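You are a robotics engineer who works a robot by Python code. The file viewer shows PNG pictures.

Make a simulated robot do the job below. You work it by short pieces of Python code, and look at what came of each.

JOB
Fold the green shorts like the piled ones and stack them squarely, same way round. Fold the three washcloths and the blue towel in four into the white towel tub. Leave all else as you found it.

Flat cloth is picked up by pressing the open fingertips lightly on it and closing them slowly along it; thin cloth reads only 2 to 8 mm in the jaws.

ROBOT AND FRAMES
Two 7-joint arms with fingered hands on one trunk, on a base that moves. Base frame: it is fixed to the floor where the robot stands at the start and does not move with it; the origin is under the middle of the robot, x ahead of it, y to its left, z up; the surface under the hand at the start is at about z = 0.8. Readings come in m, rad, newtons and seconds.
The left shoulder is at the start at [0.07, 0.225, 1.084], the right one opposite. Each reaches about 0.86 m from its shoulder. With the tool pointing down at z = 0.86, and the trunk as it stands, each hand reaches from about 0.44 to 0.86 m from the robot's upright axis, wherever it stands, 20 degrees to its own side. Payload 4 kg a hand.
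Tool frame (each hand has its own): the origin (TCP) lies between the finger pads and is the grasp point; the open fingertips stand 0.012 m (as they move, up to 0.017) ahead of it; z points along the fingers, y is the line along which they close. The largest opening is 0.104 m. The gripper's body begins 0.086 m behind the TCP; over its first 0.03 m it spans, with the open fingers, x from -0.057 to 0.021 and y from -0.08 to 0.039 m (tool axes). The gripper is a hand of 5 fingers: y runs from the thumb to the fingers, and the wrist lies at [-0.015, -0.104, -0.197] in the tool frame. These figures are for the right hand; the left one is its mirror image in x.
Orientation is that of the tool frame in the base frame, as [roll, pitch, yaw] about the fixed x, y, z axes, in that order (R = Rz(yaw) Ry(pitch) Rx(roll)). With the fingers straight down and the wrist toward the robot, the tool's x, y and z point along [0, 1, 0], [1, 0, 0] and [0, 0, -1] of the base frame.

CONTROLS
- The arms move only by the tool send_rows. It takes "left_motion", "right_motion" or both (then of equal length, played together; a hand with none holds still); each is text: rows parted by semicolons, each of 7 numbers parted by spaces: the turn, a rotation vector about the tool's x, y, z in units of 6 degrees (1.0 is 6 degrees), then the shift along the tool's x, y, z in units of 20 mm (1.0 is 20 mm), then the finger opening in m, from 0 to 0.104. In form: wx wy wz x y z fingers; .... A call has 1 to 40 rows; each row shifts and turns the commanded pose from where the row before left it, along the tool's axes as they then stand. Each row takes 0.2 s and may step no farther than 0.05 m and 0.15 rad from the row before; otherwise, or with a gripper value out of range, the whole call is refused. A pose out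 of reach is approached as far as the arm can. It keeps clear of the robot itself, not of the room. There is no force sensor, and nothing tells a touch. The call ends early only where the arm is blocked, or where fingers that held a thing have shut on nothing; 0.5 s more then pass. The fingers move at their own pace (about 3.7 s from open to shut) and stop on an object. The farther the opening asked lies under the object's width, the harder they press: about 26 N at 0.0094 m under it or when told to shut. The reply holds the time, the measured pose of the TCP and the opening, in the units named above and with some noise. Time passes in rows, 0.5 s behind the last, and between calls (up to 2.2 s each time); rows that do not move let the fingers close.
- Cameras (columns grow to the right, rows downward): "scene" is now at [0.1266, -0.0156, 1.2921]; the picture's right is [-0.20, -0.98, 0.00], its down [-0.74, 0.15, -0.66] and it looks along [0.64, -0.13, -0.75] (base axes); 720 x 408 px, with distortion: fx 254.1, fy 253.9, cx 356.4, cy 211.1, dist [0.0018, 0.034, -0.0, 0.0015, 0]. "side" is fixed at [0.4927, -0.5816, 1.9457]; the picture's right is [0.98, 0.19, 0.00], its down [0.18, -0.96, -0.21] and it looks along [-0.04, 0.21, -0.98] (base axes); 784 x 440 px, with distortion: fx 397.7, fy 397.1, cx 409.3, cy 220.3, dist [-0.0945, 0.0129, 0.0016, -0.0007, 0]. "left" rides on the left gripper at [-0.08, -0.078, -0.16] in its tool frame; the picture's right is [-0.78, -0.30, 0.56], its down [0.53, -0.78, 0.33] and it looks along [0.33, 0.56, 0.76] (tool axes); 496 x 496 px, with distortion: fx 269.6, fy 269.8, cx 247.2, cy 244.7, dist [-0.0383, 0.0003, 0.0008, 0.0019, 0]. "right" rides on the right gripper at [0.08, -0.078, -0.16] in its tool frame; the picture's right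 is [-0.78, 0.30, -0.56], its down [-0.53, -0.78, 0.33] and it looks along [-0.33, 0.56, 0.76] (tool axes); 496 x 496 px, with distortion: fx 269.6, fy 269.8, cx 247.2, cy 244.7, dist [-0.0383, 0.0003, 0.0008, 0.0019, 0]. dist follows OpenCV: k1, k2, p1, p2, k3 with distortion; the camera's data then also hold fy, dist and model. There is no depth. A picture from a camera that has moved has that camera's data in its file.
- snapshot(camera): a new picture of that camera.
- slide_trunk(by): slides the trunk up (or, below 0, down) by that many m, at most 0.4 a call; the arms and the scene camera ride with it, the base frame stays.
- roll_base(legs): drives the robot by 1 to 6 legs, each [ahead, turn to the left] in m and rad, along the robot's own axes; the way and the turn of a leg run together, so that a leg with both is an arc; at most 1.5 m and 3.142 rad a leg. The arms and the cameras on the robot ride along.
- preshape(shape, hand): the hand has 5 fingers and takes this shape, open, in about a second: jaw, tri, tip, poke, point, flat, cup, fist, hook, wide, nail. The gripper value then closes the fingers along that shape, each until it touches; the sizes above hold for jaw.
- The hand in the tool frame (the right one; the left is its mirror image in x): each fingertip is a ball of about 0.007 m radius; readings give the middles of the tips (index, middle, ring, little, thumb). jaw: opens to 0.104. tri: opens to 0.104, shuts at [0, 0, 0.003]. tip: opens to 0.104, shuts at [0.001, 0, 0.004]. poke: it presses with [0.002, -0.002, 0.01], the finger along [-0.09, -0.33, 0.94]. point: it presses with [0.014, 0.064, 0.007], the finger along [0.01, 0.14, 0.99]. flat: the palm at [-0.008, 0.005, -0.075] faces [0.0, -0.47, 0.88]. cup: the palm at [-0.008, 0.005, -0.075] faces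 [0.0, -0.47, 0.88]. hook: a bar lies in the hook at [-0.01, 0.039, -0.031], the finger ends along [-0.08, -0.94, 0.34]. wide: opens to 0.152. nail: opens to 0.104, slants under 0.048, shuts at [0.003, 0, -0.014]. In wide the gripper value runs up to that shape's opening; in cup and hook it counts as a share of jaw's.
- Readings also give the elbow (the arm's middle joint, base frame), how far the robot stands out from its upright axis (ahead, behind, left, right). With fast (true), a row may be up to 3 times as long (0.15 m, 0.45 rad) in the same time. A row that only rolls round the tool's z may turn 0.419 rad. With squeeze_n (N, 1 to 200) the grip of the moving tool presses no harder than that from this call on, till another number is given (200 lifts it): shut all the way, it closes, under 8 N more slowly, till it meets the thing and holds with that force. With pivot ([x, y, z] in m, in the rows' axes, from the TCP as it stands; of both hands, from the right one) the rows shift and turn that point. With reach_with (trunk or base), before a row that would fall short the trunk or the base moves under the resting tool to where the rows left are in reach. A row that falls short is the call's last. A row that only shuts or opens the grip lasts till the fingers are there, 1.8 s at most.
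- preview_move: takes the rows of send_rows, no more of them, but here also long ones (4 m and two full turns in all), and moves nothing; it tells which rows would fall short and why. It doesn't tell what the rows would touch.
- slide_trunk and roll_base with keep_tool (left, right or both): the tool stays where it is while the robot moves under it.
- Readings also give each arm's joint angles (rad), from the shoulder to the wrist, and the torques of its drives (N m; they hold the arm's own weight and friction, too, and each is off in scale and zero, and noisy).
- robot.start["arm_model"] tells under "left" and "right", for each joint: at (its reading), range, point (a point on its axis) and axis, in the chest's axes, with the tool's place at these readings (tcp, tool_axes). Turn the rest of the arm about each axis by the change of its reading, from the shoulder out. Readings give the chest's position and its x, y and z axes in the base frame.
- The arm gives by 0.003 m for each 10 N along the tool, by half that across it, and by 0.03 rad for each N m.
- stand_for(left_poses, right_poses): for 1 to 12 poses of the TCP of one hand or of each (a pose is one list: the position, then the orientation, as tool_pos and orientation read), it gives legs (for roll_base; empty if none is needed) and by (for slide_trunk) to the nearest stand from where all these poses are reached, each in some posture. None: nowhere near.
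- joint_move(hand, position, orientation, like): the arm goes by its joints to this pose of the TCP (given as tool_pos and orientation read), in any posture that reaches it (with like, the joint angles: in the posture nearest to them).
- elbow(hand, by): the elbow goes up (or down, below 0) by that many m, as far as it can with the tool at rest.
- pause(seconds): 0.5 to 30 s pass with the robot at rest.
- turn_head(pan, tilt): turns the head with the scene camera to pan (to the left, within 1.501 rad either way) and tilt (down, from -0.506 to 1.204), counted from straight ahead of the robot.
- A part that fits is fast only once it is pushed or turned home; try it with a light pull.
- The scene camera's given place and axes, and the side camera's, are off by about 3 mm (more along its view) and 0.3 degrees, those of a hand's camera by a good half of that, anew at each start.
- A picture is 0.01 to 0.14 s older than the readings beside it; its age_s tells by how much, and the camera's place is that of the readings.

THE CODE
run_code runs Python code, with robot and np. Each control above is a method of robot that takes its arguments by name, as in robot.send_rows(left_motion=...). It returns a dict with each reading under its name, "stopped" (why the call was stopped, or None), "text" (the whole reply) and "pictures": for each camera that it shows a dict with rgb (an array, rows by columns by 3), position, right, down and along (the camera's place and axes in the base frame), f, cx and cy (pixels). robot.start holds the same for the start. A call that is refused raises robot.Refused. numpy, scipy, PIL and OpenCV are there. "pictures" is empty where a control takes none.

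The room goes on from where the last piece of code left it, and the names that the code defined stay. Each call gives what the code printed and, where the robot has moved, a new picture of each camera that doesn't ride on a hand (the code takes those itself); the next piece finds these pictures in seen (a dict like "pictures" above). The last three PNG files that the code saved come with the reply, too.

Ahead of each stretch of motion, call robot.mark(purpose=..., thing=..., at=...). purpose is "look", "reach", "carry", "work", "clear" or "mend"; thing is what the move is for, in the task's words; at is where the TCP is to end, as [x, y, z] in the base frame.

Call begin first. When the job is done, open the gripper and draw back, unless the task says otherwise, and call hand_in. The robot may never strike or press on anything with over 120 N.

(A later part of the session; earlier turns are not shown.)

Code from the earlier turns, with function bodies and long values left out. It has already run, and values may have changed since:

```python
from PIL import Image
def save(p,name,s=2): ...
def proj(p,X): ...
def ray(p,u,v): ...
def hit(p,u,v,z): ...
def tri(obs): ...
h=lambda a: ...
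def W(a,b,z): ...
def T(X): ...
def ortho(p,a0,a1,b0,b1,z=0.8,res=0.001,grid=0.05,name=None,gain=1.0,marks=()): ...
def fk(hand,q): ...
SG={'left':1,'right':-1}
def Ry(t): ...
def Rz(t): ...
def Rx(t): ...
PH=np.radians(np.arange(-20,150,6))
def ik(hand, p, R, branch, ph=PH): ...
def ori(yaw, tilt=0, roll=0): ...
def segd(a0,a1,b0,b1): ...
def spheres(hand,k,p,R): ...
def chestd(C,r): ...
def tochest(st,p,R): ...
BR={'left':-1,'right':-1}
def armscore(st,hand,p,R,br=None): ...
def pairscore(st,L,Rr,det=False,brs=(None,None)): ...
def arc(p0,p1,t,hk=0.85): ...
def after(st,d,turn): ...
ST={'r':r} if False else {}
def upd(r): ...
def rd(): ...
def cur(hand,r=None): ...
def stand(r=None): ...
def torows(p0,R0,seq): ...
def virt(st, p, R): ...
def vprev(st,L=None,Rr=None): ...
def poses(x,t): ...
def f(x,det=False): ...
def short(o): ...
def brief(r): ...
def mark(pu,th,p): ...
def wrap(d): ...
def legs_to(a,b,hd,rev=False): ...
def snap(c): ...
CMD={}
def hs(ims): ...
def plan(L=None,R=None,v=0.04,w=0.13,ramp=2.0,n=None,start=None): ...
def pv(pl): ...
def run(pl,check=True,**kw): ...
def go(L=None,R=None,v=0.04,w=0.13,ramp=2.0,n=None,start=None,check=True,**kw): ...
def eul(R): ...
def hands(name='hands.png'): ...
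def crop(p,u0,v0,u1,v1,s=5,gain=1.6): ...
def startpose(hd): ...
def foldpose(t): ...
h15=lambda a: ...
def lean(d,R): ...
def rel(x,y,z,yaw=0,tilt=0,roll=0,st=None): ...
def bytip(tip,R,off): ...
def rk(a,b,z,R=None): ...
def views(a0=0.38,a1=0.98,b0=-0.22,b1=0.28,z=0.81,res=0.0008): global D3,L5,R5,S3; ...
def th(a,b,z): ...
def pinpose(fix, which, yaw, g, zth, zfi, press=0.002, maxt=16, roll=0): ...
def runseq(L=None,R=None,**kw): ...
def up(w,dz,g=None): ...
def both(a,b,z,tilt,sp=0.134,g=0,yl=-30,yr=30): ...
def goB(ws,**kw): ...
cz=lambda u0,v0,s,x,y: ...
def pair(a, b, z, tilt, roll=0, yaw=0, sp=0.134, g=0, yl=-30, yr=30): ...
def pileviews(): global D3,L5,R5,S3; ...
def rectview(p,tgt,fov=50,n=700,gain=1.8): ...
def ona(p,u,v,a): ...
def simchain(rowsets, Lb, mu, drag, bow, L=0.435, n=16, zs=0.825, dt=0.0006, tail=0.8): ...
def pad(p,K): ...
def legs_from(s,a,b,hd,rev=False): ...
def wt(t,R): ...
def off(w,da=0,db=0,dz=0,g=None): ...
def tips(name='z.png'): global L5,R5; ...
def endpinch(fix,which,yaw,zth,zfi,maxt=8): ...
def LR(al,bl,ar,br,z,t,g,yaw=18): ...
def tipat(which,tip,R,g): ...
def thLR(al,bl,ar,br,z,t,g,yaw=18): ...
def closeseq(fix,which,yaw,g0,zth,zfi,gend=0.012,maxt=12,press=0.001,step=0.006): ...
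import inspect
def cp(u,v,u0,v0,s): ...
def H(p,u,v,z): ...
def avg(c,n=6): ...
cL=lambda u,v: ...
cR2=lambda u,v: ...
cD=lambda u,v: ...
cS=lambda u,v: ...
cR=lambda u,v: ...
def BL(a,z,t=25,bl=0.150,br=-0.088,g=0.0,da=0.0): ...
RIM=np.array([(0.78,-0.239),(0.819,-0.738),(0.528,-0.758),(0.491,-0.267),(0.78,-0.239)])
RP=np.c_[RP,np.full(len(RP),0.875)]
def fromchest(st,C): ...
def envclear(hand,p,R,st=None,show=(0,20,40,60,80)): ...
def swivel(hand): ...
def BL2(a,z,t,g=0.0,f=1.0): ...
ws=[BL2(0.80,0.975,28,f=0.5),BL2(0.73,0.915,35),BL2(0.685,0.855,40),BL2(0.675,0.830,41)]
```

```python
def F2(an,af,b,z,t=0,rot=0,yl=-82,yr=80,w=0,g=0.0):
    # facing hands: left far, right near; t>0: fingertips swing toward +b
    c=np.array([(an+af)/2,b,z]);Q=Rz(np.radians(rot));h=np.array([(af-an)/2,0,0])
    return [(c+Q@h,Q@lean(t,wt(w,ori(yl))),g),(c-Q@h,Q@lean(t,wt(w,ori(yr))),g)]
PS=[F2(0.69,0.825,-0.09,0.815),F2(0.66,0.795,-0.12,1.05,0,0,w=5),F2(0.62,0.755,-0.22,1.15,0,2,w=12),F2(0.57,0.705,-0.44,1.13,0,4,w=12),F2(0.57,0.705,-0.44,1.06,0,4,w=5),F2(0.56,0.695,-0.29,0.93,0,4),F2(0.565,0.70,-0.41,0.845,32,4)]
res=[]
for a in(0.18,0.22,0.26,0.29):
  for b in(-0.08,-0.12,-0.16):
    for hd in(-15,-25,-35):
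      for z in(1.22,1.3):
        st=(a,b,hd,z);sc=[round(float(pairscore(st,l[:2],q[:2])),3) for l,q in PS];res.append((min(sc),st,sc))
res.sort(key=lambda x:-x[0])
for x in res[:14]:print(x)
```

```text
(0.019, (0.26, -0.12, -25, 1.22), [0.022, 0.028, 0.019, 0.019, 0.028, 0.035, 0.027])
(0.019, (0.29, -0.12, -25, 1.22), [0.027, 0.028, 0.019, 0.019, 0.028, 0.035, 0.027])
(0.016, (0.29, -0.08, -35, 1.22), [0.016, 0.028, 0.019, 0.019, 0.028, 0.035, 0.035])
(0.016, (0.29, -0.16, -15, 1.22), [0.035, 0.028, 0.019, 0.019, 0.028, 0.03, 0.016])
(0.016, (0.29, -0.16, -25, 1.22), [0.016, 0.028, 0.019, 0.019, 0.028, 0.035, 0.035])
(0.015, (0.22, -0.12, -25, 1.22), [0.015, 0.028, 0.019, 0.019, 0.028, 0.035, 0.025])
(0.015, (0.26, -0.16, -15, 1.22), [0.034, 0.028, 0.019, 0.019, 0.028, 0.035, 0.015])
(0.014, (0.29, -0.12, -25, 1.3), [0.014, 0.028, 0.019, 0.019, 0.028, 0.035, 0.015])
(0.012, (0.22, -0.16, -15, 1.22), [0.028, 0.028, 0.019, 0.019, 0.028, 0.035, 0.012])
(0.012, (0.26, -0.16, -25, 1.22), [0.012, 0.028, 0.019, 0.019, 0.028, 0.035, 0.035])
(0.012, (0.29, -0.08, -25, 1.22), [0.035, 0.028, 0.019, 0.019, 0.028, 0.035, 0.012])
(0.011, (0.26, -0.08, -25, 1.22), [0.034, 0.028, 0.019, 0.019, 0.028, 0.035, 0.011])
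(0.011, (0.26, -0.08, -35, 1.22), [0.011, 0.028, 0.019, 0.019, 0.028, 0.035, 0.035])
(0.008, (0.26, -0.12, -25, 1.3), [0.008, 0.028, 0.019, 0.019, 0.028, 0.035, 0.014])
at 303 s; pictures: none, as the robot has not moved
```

```python
STB=(0.27,-0.11,-25,1.22)
print(short(vprev(STB,[l[:2] for l,q in PS],[q[:2] for l,q in PS])))
l0,r0=CMD['left'],CMD['right']
mark('clear','blue towel',(0.66,-0.11,0.92))
r=runseq(L=[off(l0,0,0.001,0.002,0.016),off(l0,-0.003,0.004,0.004,0.028),off(l0,-0.015,0.012,0.005,0.03),off(l0,-0.03,0.02,0.01,0.03)],
         R=[off(r0,0,-0.002,0.002,0.016),off(r0,-0.004,-0.003,0.004,0.028),off(r0,-0.02,-0.003,0.005,0.03),off(r0,-0.045,-0.003,0.008,0.03)])
Lw=[((0.625,0.19,0.87),ori(-25,28,-12),0.04),((0.61,0.27,0.93),ori(-53,5),0.05)]
Rw=[((0.635,-0.09,0.875),ori(22,28),0.04),((0.665,-0.10,0.92),ori(75,0),0.05)]
print(envclear('right',Rw[0][0],Rw[0][1]))
r=go(L=Lw,R=Rw,v=0.035,w=0.14)
views(0.55,0.95,-0.2,0.28,0.81,0.0007)
```

```text
OK
t 304.5 stopped None stand [0.159, -0.066, 3.61, 1.223]
  left [0.6329, 0.1747, 0.8407] y [0.71, -0.31, 0.63] z [0.53, -0.36, -0.77] g 0.0308 el [0.2, 0.42, 1.02]
     q [-0.103, 0.929, -0.482, 1.892, 0.099, 0.014, 0.742] tq [5.66, 9.74, 5.69, 5.81, -0.28, 0.97, 0.04]
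  right [0.6438, -0.0905, 0.8384] y [0.74, 0.21, 0.64] z [0.65, 0.0, -0.76] g 0.0298 el [0.39, -0.43, 0.96]
     q [0.478, 0.543, -1.428, 1.948, -0.813, -1.302, 1.456] tq [14.29, 2.18, 2.65, 5.35, -0.79, 0.25, -0.14]
   err left [1.9, -1.3, 0.7] mm 0.44 deg
   err right [-0.2, -0.5, 0.4] mm 0.13 deg
([(0, 0.099, 0.095), (20, 0.084, 0.095), (40, 0.08, 0.095), (60, 0.084, 0.095), (80, 0.098, 0.095)], 'cam', 0.194, 0.15)
t 308.0 stopped None stand [0.159, -0.066, 3.605, 1.223]
  left [0.6125, 0.2692, 0.9297] y [0.6, -0.79, 0.09] z [0.06, -0.07, -1.0] g 0.0484 el [0.3, 0.48, 1.26]
     q [2.073, 1.279, -2.517, 1.876, -0.911, 0.496, 2.192] tq [9.79, -6.73, 7.1, 1.14, 0.07, -0.47, 0.08]
  right [0.6655, -0.1003, 0.9201] y [0.26, 0.97, 0.0] z [-0.0, 0.0, -1.0] g 0.0496 el [0.51, -0.47, 1.19]
     q [1.443, 0.724, -1.733, 1.791, 1.571, -0.716, -0.239] tq [22.92, 2.64, 5.41, 0.8, 0.14, 1.04, -0.08]
   err left [2.5, -0.8, -0.3] mm 0.42 deg
   err right [0.5, -0.3, 0.1] mm 0.35 deg
at 308 s; pictures: scene, side, hands.png, o1.png
```

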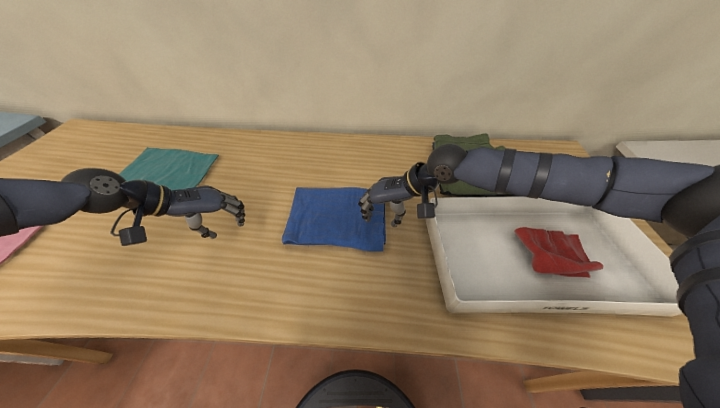

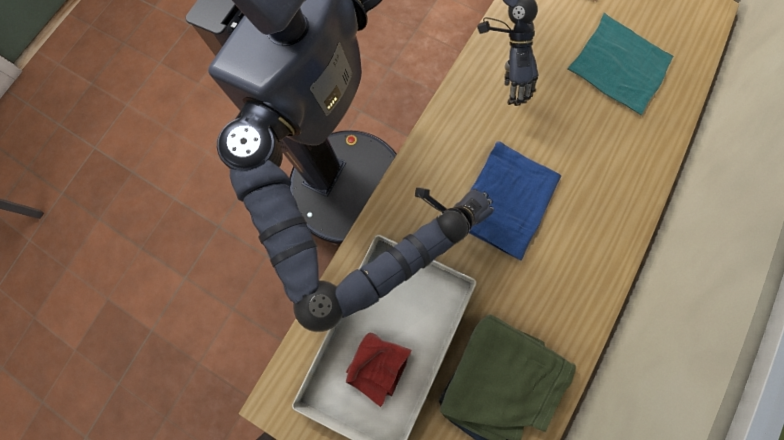

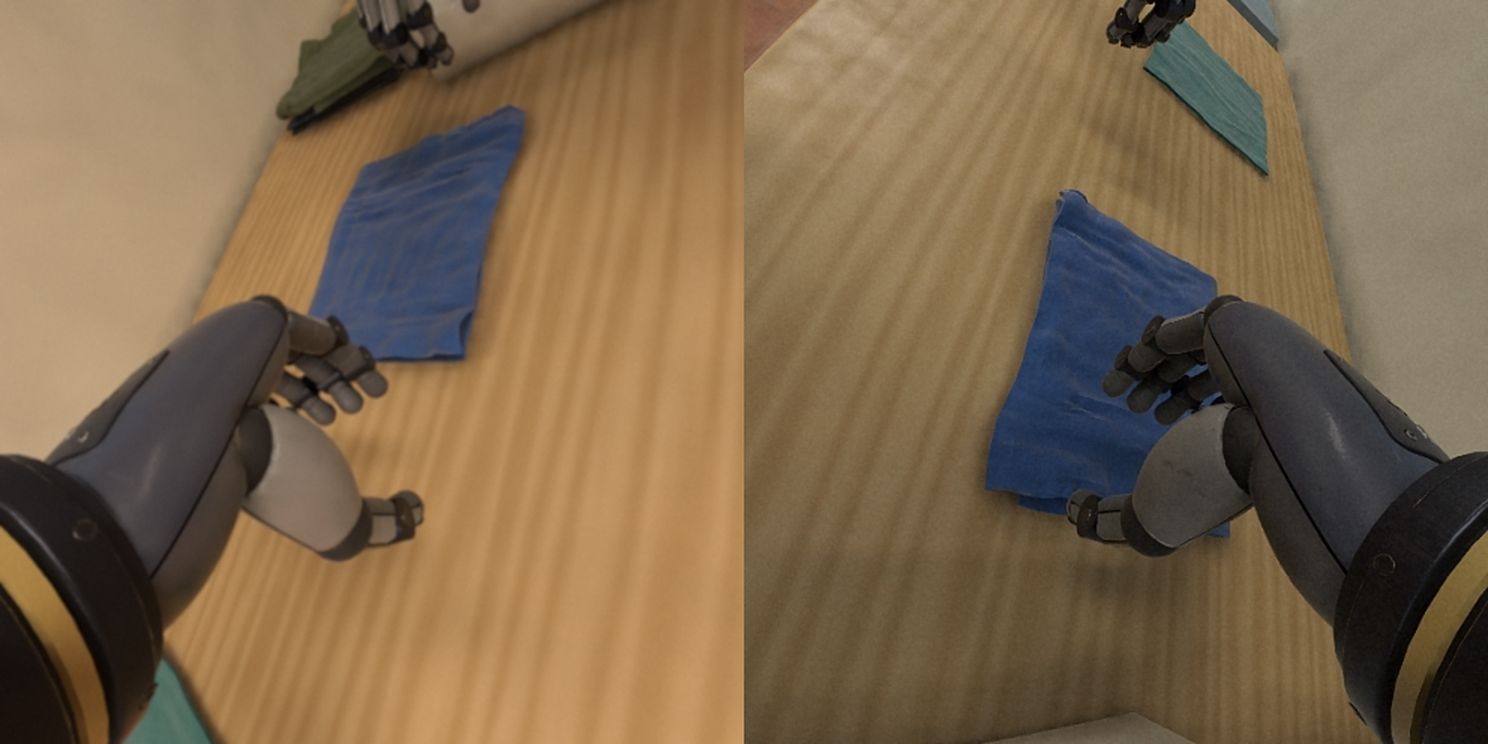

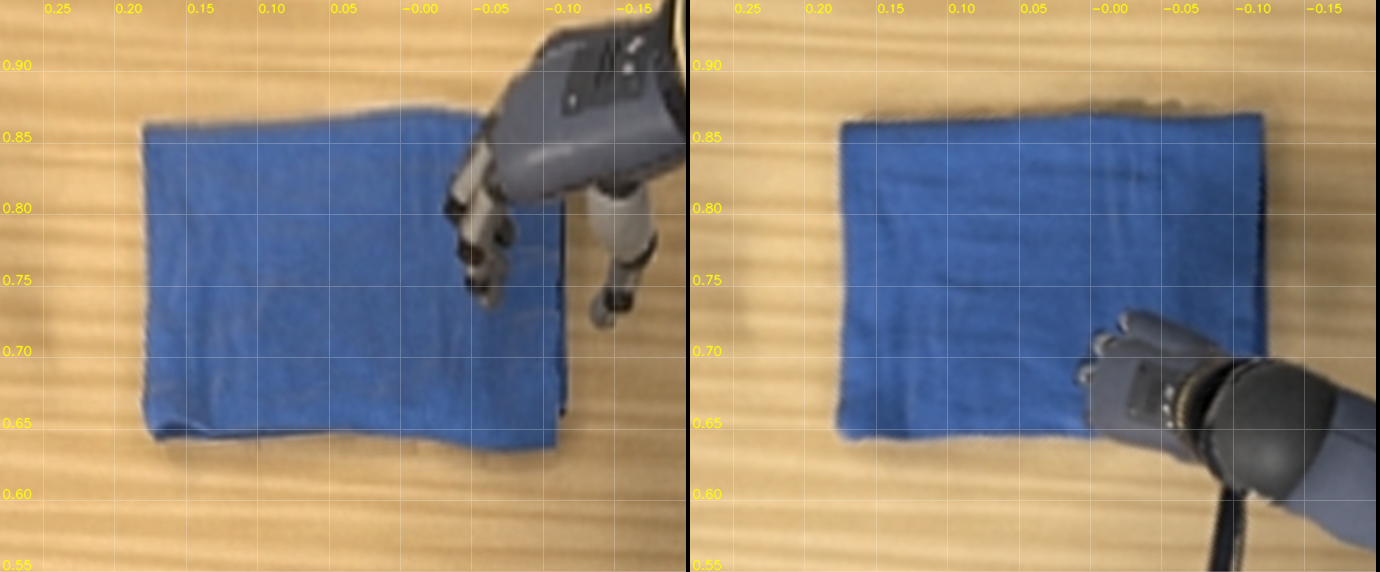

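```python
mark('reach','blue towel',(0.80,0.0,0.93))
r=robot.roll_base(legs=[[0.02,float(np.radians(-22))],[0.095,float(np.radians(-6.5))]],keep_tool='right');CMD.clear();brief(r)
views(0.55,0.95,-0.2,0.28,0.81,0.0007)
```

```text
t 314.5 stopped None stand [0.267, -0.104, -25.431, 1.224]
  left [0.8258, -0.0308, 0.9298] y [0.14, -0.99, 0.09] z [0.01, -0.09, -1.0] g 0.0484 el [0.65, 0.31, 1.26]
     q [2.061, 1.279, -2.506, 1.873, -0.909, 0.504, 2.19] tq [9.43, -6.51, 7.65, 0.87, 0.03, -0.38, 0.2]
  right [0.6655, -0.1036, 0.9202] y [0.27, 0.96, -0.0] z [-0.0, -0.0, -1.0] g 0.0496 el [0.53, -0.49, 1.18]
     q [1.442, 0.086, -1.766, 1.71, 1.491, -0.744, -0.129] tq [22.08, 0.53, 5.5, 0.65, 0.04, 1.11, -0.08]
at 315 s; pictures: scene, side, hands.png, o1.png
```

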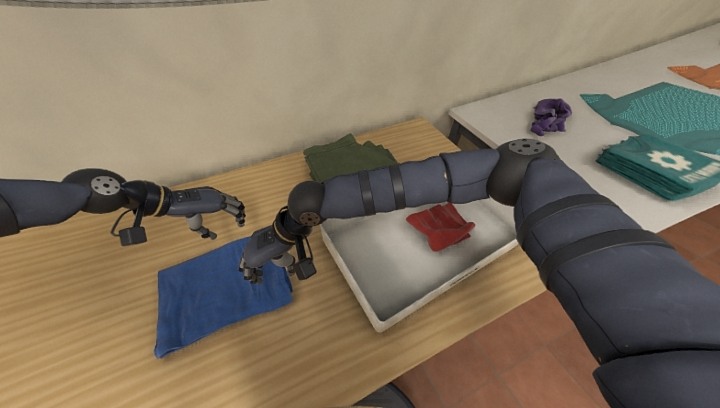

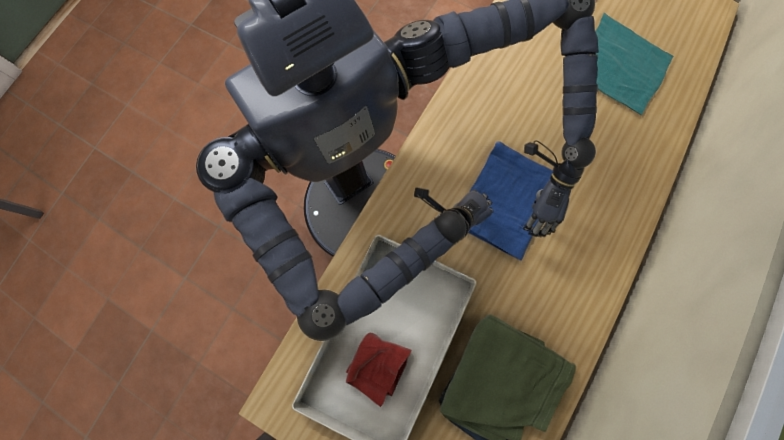

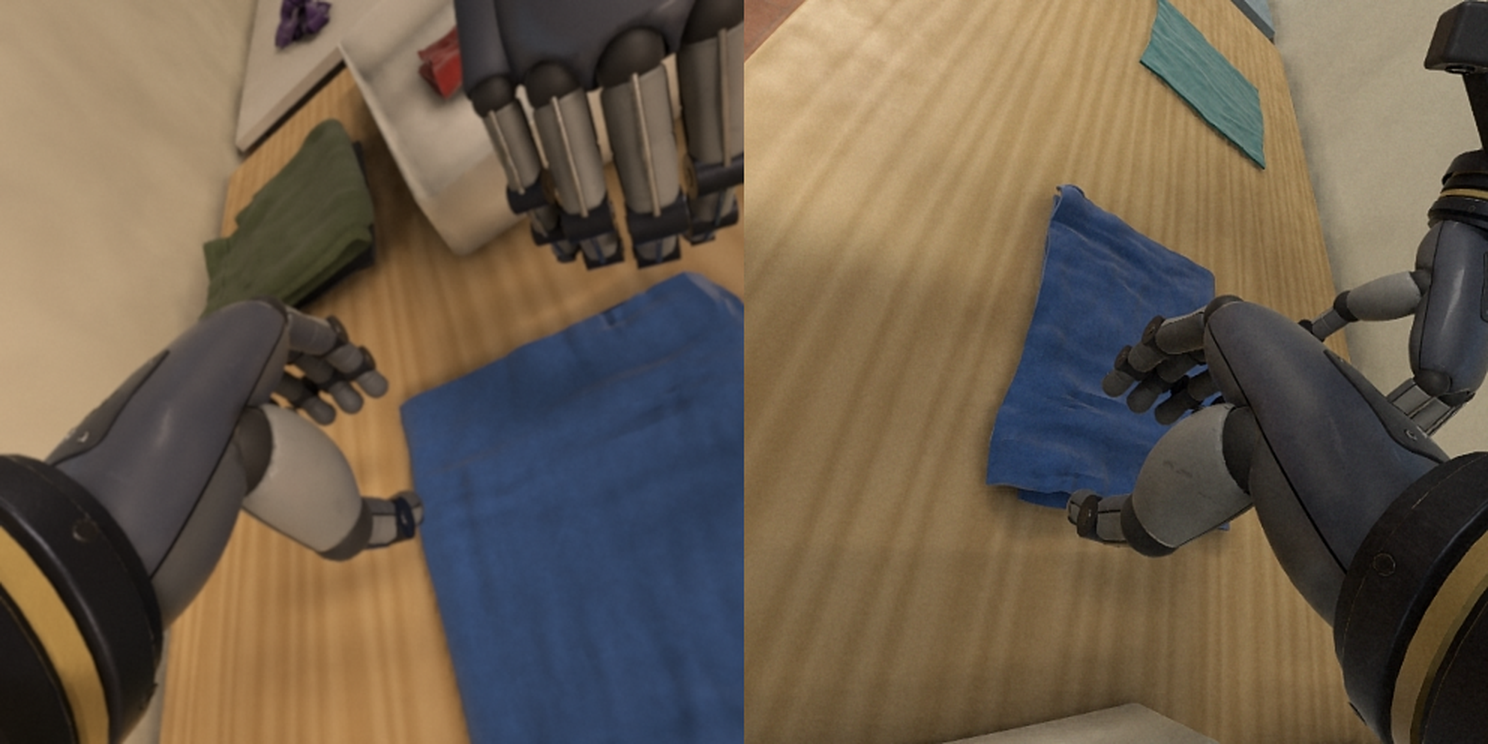

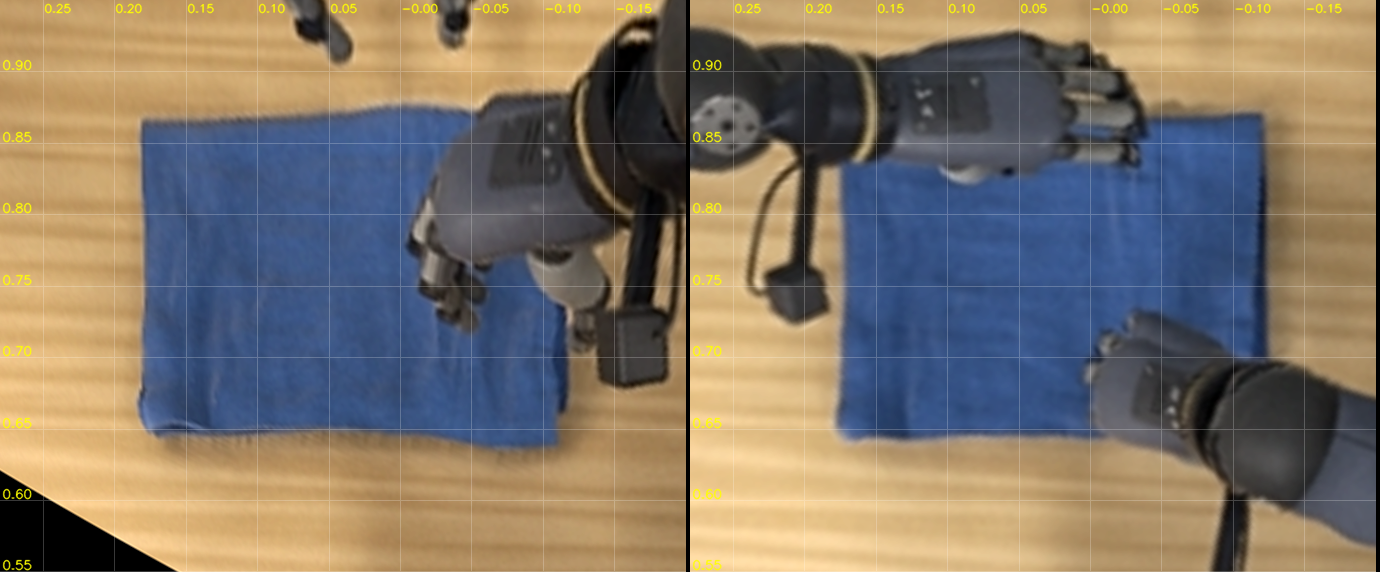

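```python
fL=(0.828,-0.066);fR=(0.699,-0.066)
wL=pinpose(fL,'t',-84,0.053,0.815,0.807,press=0.001);wR=pinpose(fR,'f',82,0.053,0.807,0.815,press=0.001)
sL=closeseq(fL,'t',-84,0.053,0.8145,0.807,gend=0.010,maxt=18);sR=closeseq(fR,'f',82,0.053,0.807,0.8145,gend=0.010,maxt=18)
print(sL[-1][0].round(4),sR[-1][0].round(4),sL[-1][1][:,2].round(2),sR[-1][1][:,2].round(2))
SP=sL[-1][0][0]-sR[-1][0][0];print(SP)
def G(a,b,z,t=0,rot=0,w=0,g=0.0): return F2(a-SP/2,a+SP/2,b,z,t,rot,yl=-84,yr=82,w=w,g=g)
full=[[wL,wR],[sL[-1],sR[-1]],G(0.76,-0.06,0.90,10),G(0.73,-0.08,1.05,0,0,5),G(0.69,-0.2,1.15,0,2,12),G(0.645,-0.44,1.13,0,4,12),G(0.645,-0.44,1.06,0,4,5),G(0.635,-0.29,0.93,0,4),G(0.64,-0.41,0.845,32,4)]
print(pv(plan([w[0] for w in full],[w[1] for w in full])))
for l,q in full: print(round(float(pairscore(stand(),l[:2],q[:2])),3),envclear('right',q[0],q[1],show=(30,60,90)))
```

```text
[ 0.8293 -0.0788  0.8151] [ 0.6972 -0.0785  0.8156] [-0.03  0.26 -0.96] [ 0.04  0.31 -0.95]
0.13210334391753709
(37, ['left hand would fall short: row 18, 28, 29, 30, 31, 36, 37 (row 18: joint 3, 7 at its end (1 is at the shoulder); short by 0.035 m and 0.017 rad; the last pose is in reach with the trunk moved by -0.05 m; with reach_with the robot looks for a place from which the rows are in reach)'])
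0.033 ([(30, 0.045, 0.05), (60, 0.052, 0.05), (90, 0.052, 0.05)], 'cam', 0.081, 0.132)
0.032 ([(30, 0.036, 0.045), (60, 0.038, 0.045), (90, 0.038, 0.045)], 'cam', 0.065, 0.114)
0.033 ([(30, 0.066, 0.129), (60, 0.124, 0.135), (90, 0.136, 0.135)], 'cam', 0.17, 0.216)
0.03 ([(30, 0.109, 0.181), (60, 0.192, 0.263), (90, 0.257, 0.289)], 'cam', 0.316, 0.372)
0.021 ([(30, 0.149, 0.221), (60, 0.237, 0.308), (90, 0.317, 0.387)], 'cam', 0.383, 0.458)
0.021 ([(30, 0.181, 0.211), (60, 0.297, 0.307), (90, 0.3, 0.367)], 'cam', 0.366, 0.438)
0.03 ([(30, 0.159, 0.172), (60, 0.235, 0.27), (90, 0.235, 0.299)], 'cam', 0.308, 0.382)
0.037 ([(30, 0.108, 0.106), (60, 0.108, 0.17), (90, 0.108, 0.17)], 'cam', 0.186, 0.26)
0.022 ([(30, 0.03, 0.061), (60, 0.03, 0.061), (90, 0.03, 0.061)], 'cam', 0.043, 0.116)
at 315 s; pictures: scene, side
```

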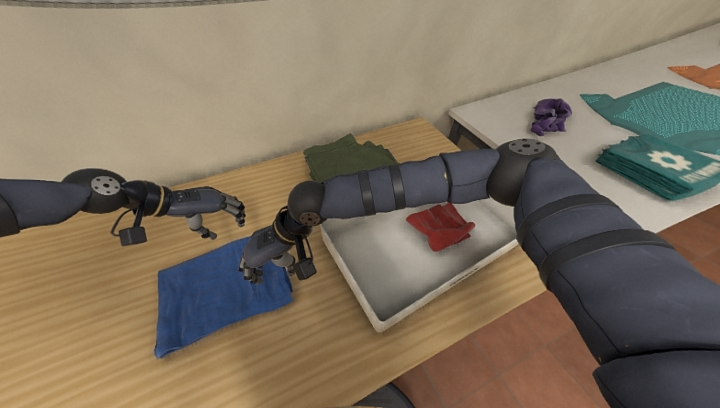

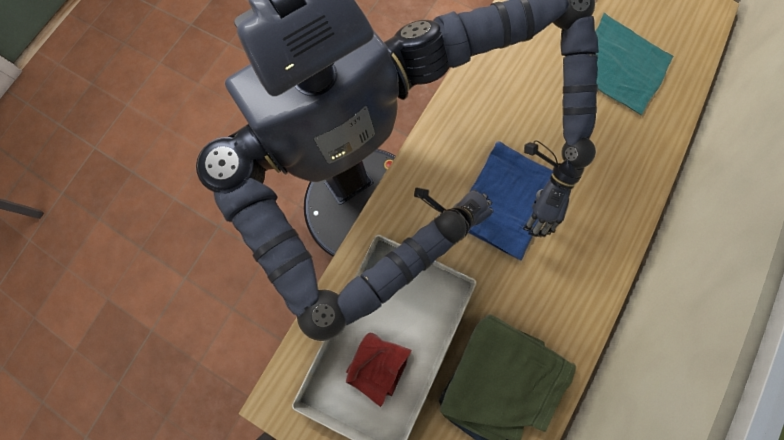

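```python
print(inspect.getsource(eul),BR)
pp=np.array((0.835,-0.07,0.905));RR=wL[1]
sc,C,rad,k=armscore(stand(),'left',pp,RR)
for a in(50,60,70,80,90,100):
    i=np.argmin(abs(np.degrees(PH)-a));print(a,k['q'][i].round(2),sc[i].round(3))
print(swivel('left'),ST['r']['left_joint angles'],ST['r']['left_orientation'],eul(cur('left')[1]))
```

```text
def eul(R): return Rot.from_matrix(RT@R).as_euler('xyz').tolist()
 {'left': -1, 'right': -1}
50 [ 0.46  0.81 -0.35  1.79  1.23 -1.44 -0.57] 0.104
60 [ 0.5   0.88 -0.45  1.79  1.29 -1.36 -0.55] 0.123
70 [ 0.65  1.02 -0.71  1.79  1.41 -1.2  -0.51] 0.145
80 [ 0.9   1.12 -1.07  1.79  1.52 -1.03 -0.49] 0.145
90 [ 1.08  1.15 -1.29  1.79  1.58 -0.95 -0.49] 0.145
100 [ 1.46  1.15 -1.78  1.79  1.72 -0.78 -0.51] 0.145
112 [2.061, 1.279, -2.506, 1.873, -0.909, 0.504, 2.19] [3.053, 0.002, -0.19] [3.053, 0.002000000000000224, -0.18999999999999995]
at 315 s; pictures: none, as the robot has not moved
```

```python
pp=np.array((0.84,-0.055,0.925))
mark('reach','blue towel',tuple(wL[0]))
r=robot.joint_move(hand='left',position=W(*pp).tolist(),orientation=eul(RR),like=[1.4,1.15,-1.7,1.8,1.7,-0.8,-0.5]);CMD.pop('left',None);brief(r)
print(pv(plan([w[0] for w in full],[w[1] for w in full])))
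```

```text
t 318.7 stopped None stand [0.267, -0.104, -25.427, 1.224]
  left [0.8403, -0.0554, 0.9247] y [0.1, -0.99, -0.1] z [-0.01, 0.1, -0.99] g 0.0486 el [0.68, 0.28, 1.2]
     q [1.407, 1.201, -1.653, 1.792, 1.737, -0.871, -0.545] tq [10.63, 1.41, 7.19, 1.04, -0.05, 0.74, 0.04]
  right [0.6656, -0.1038, 0.9198] y [0.27, 0.96, -0.0] z [-0.0, -0.0, -1.0] g 0.0496 el [0.53, -0.49, 1.18]
     q [1.438, 0.086, -1.765, 1.71, 1.489, -0.747, -0.131] tq [22.69, -0.09, 5.52, 1.04, 0.15, 1.05, -0.07]
(36, ['every row is in reach'])
at 319 s; pictures: scene, side
```

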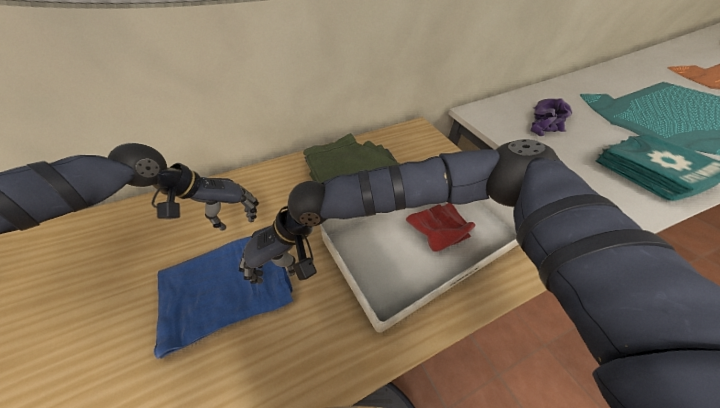

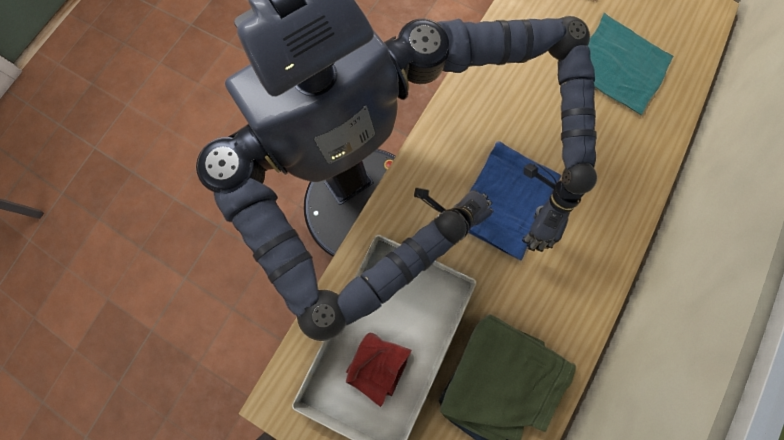

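```python
r=go(L=[up(wL,0.03),wL],R=[up(wR,0.03),wR],v=0.025)
tips()
```

```text
t 320.3 stopped None stand [0.267, -0.104, -25.427, 1.224]
  left [0.8315, -0.0996, 0.8151] y [0.11, -0.99, -0.1] z [-0.01, 0.1, -0.99] g 0.0522 el [0.7, 0.23, 1.15]
     q [1.211, 1.005, -1.712, 1.642, 1.6, -0.642, -0.492] tq [11.44, 2.43, 6.5, 2.06, -0.06, 0.63, 0.04]
  right [0.694, -0.0985, 0.8159] y [0.13, 0.98, 0.13] z [0.02, 0.13, -0.99] g 0.0528 el [0.5, -0.46, 1.08]
     q [1.138, 0.049, -1.733, 1.367, 1.705, -0.67, -0.785] tq [20.36, -1.55, 4.1, 1.59, 0.08, 0.69, -0.13]
   err left [-0.1, 0.3, 1.6] mm 0.18 deg
   err right [-0.3, 0.9, 2.4] mm 0.3 deg
at 320 s; pictures: scene, side, z.png
```

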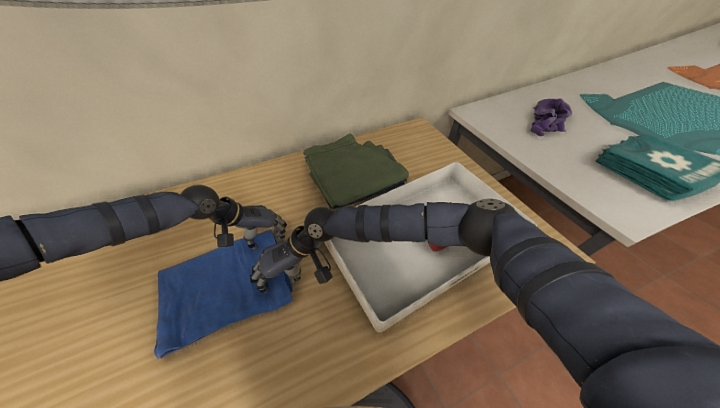

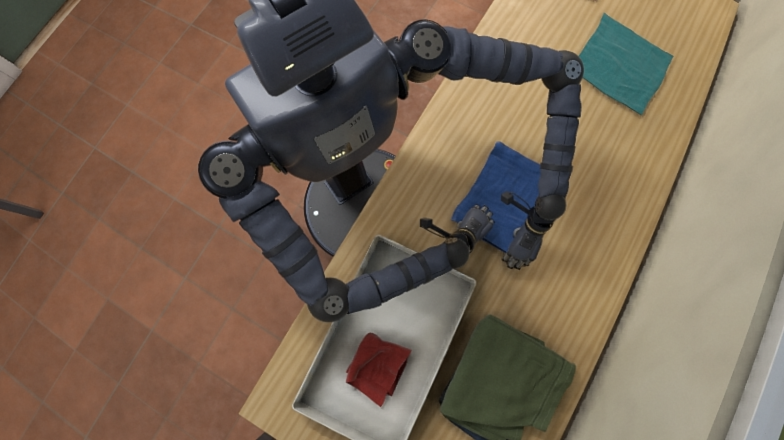

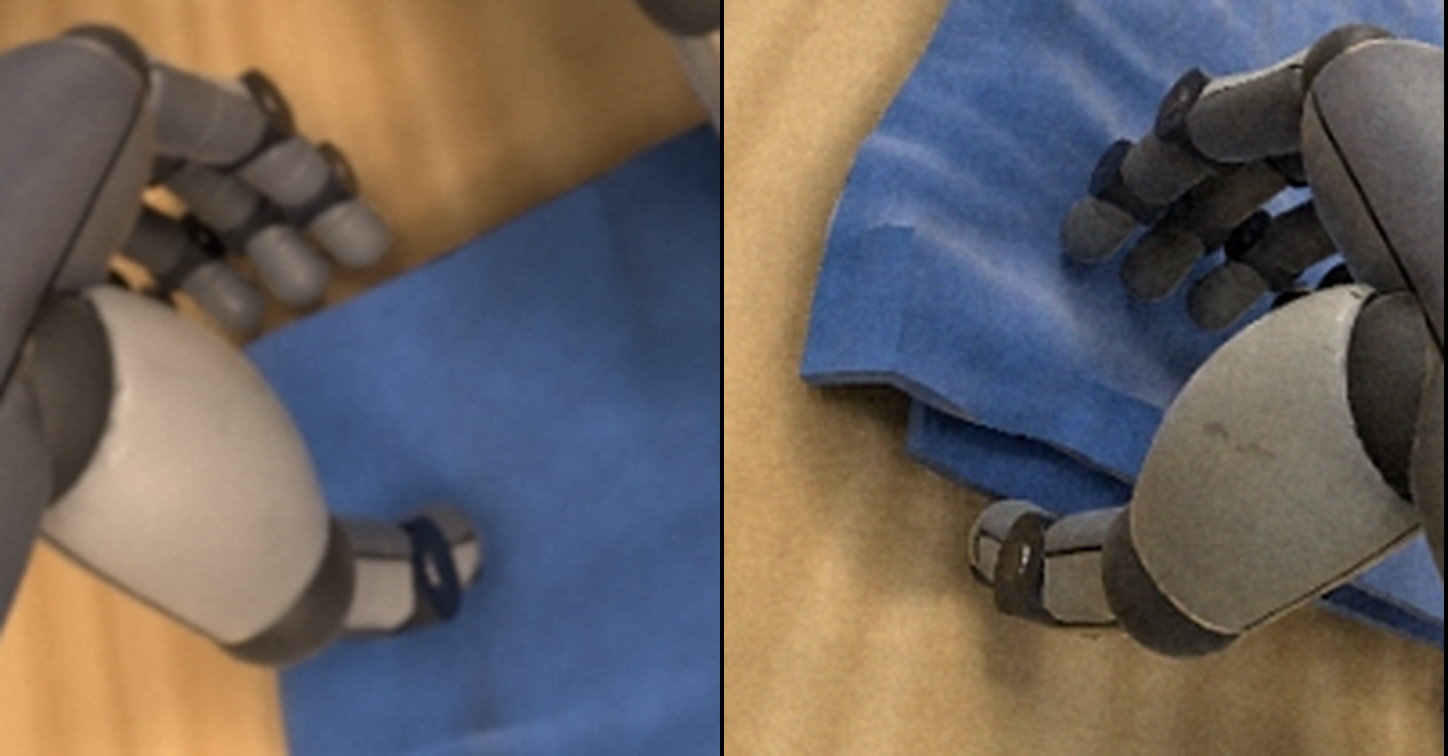

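```python
sL=closeseq(fL,'t',-84,0.053,0.8150,0.806,gend=0.010,maxt=18);sR=closeseq(fR,'f',82,0.053,0.8055,0.8155,gend=0.010,maxt=18)
r=runseq(L=sL,R=sR,squeeze_n=14);print(r['left_fingertips'],r['right_fingertips'])
tips()
```

```text
t 322.4 stopped None stand [0.267, -0.104, -25.427, 1.224]
  left [0.8294, -0.0785, 0.8155] y [0.1, -0.95, -0.31] z [-0.03, 0.31, -0.95] g 0.0158 el [0.72, 0.22, 1.16]
     q [1.288, 0.951, -1.765, 1.635, 1.484, -0.848, -0.342] tq [13.06, 2.99, 7.2, 1.61, -0.3, 0.34, 0.03]
  right [0.6973, -0.079, 0.8169] y [0.13, 0.94, 0.31] z [0.04, 0.31, -0.95] g 0.0156 el [0.48, -0.46, 1.04]
     q [0.997, 0.072, -1.604, 1.321, 1.824, -0.653, -1.028] tq [22.84, -1.86, 5.05, 3.8, 0.49, 0.72, -0.02]
   err left [0.1, 0.3, 0.5] mm 0.19 deg
   err right [0.0, -0.5, 0.3] mm 0.13 deg
[[-0.0052, 0.0139, 0.003], [0.0112, 0.0132, 0.0036], [0.0272, 0.0107, -0.0003], [0.0426, 0.0129, -0.0125], [-0.0013, -0.007, -0.0006]] [[0.0057, 0.0124, 0.0031], [-0.011, 0.013, 0.0027], [-0.0276, 0.0116, -0.0001], [-0.0428, 0.013, -0.0111], [0.0016, -0.0046, 0.0001]]
at 322 s; pictures: scene, side, z.png
```

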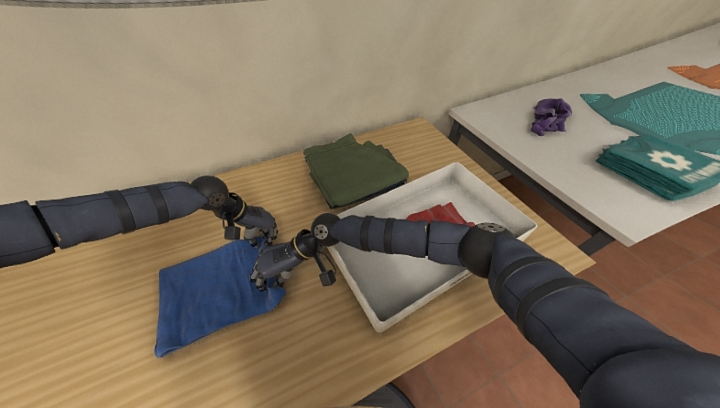

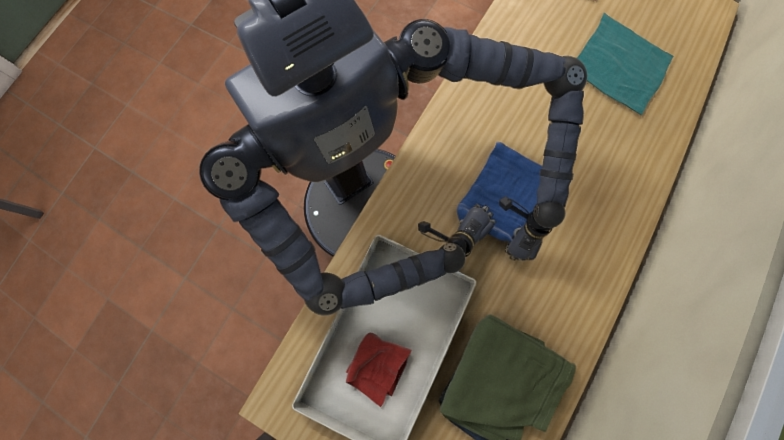

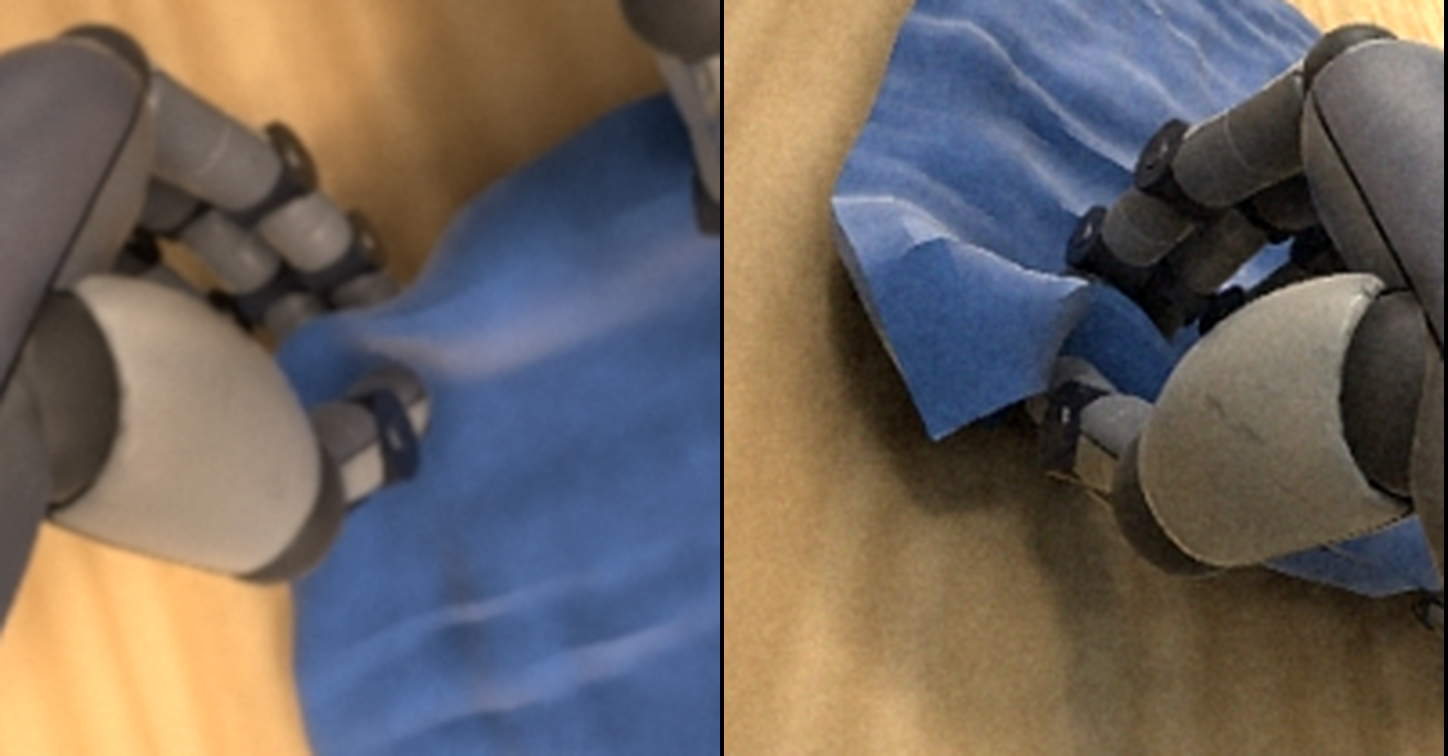

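```python
mark('carry','blue towel',(0.77,-0.16,1.15))
ws=[G(0.763,-0.075,0.84,16),G(0.76,-0.05,0.92,10),G(0.745,-0.04,1.03,3,0,4),G(0.715,-0.09,1.13,0,1,10)]
r=goB(ws,v=0.028,w=0.1);print(r['left_fingertips'],r['right_fingertips'])
hands()
```

```text
t 325.9 stopped None stand [0.267, -0.104, -25.423, 1.225]
  left [0.7806, -0.0889, 1.1302] y [0.12, -0.99, 0.01] z [0.17, 0.01, -0.99] g 0.0052 el [0.66, 0.3, 1.25]
     q [1.712, 1.281, -1.379, 2.145, 1.716, -1.148, -0.161] tq [9.13, -1.33, 7.13, -0.89, -0.51, 1.06, 0.01]
  right [0.6488, -0.0914, 1.1305] y [0.12, 0.99, 0.02] z [0.17, 0.0, -0.98] g 0.0072 el [0.52, -0.49, 1.29]
     q [1.758, 0.106, -1.429, 1.841, 1.731, -0.986, -0.178] tq [21.56, 1.4, 5.61, -1.98, 0.17, 1.01, -0.09]
   err left [-0.4, -0.1, 0.2] mm 0.35 deg
   err right [-0.2, -0.2, 0.5] mm 0.09 deg
[[-0.0072, 0.0111, 0.0039], [0.0113, 0.0097, 0.0043], [0.028, 0.0049, -0.0009], [0.0422, 0.0064, -0.0118], [0.0001, -0.0056, 0.0009]] [[0.0067, 0.012, 0.004], [-0.0112, 0.0095, 0.0031], [-0.0282, 0.0057, 0.0015], [-0.0415, 0.0085, -0.012], [0.001, -0.006, 0.0017]]
at 326 s; pictures: scene, side, hands.png
```

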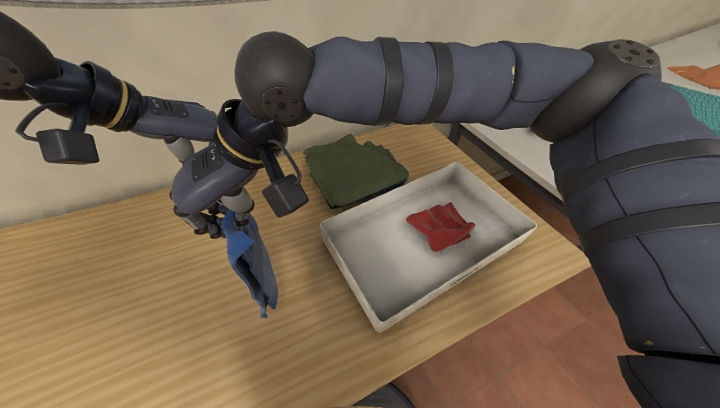

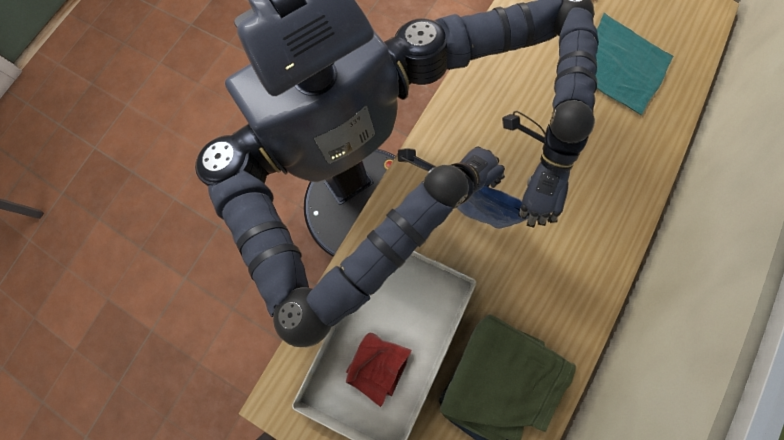

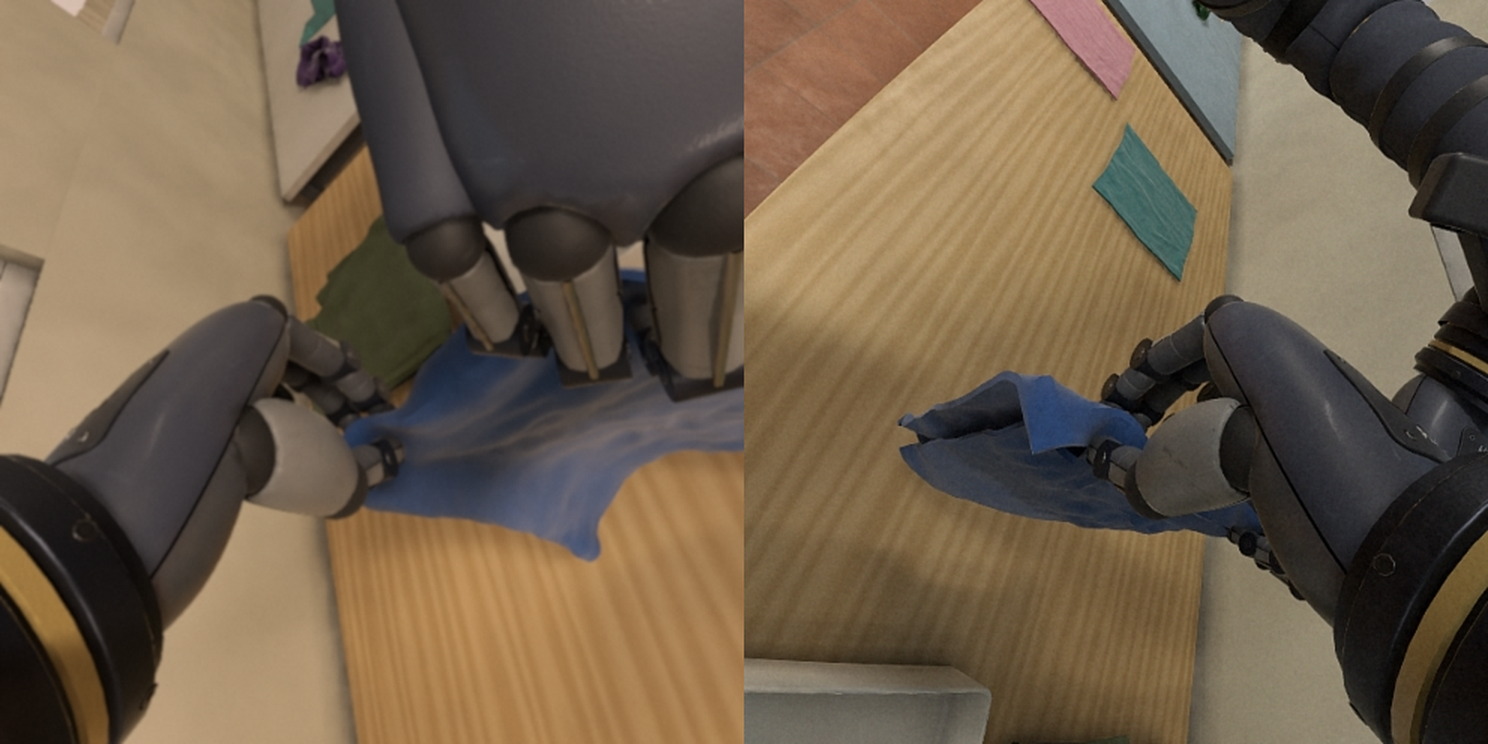

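```python
S6=avg('scene',2);L6=avg('left',2);R6=avg('right',2)
Image.fromarray(hs([crop(S6,215,200,305,330,6,1.7),crop(R6,85,230,285,370,4.5,1.8)])).save('c1.png')
for o in([(S6,262.5,317),(R6,104,282)],[(S6,267,316),(R6,104,299)],[(S6,275,308),(L6,398,370)]):
    X,e=tri(o);print(T(X).round(3),np.round(e,1).tolist())
for z in(0.86,0.87,0.88):print(H(L6,398,370,z),H(R6,104,282,z),H(R6,104,299,z))
```

```text
[ 0.621 -0.042  0.837] [[0.6, -0.0], [0.7, -0.6]]
[ 0.653 -0.041  0.749] [[2.7, -0.5], [2.5, -3.0]]
[0.982 0.013 0.085] [[3.3, -9.1], [13.8, 5.7]]
[ 0.789 -0.019  0.86 ] [ 0.616 -0.049  0.86 ] [ 0.626 -0.071  0.86 ]
[ 0.786 -0.019  0.87 ] [ 0.614 -0.052  0.87 ] [ 0.624 -0.073  0.87 ]
[ 0.783 -0.019  0.88 ] [ 0.612 -0.055  0.88 ] [ 0.622 -0.075  0.88 ]
at 328 s; pictures: c1.png
```

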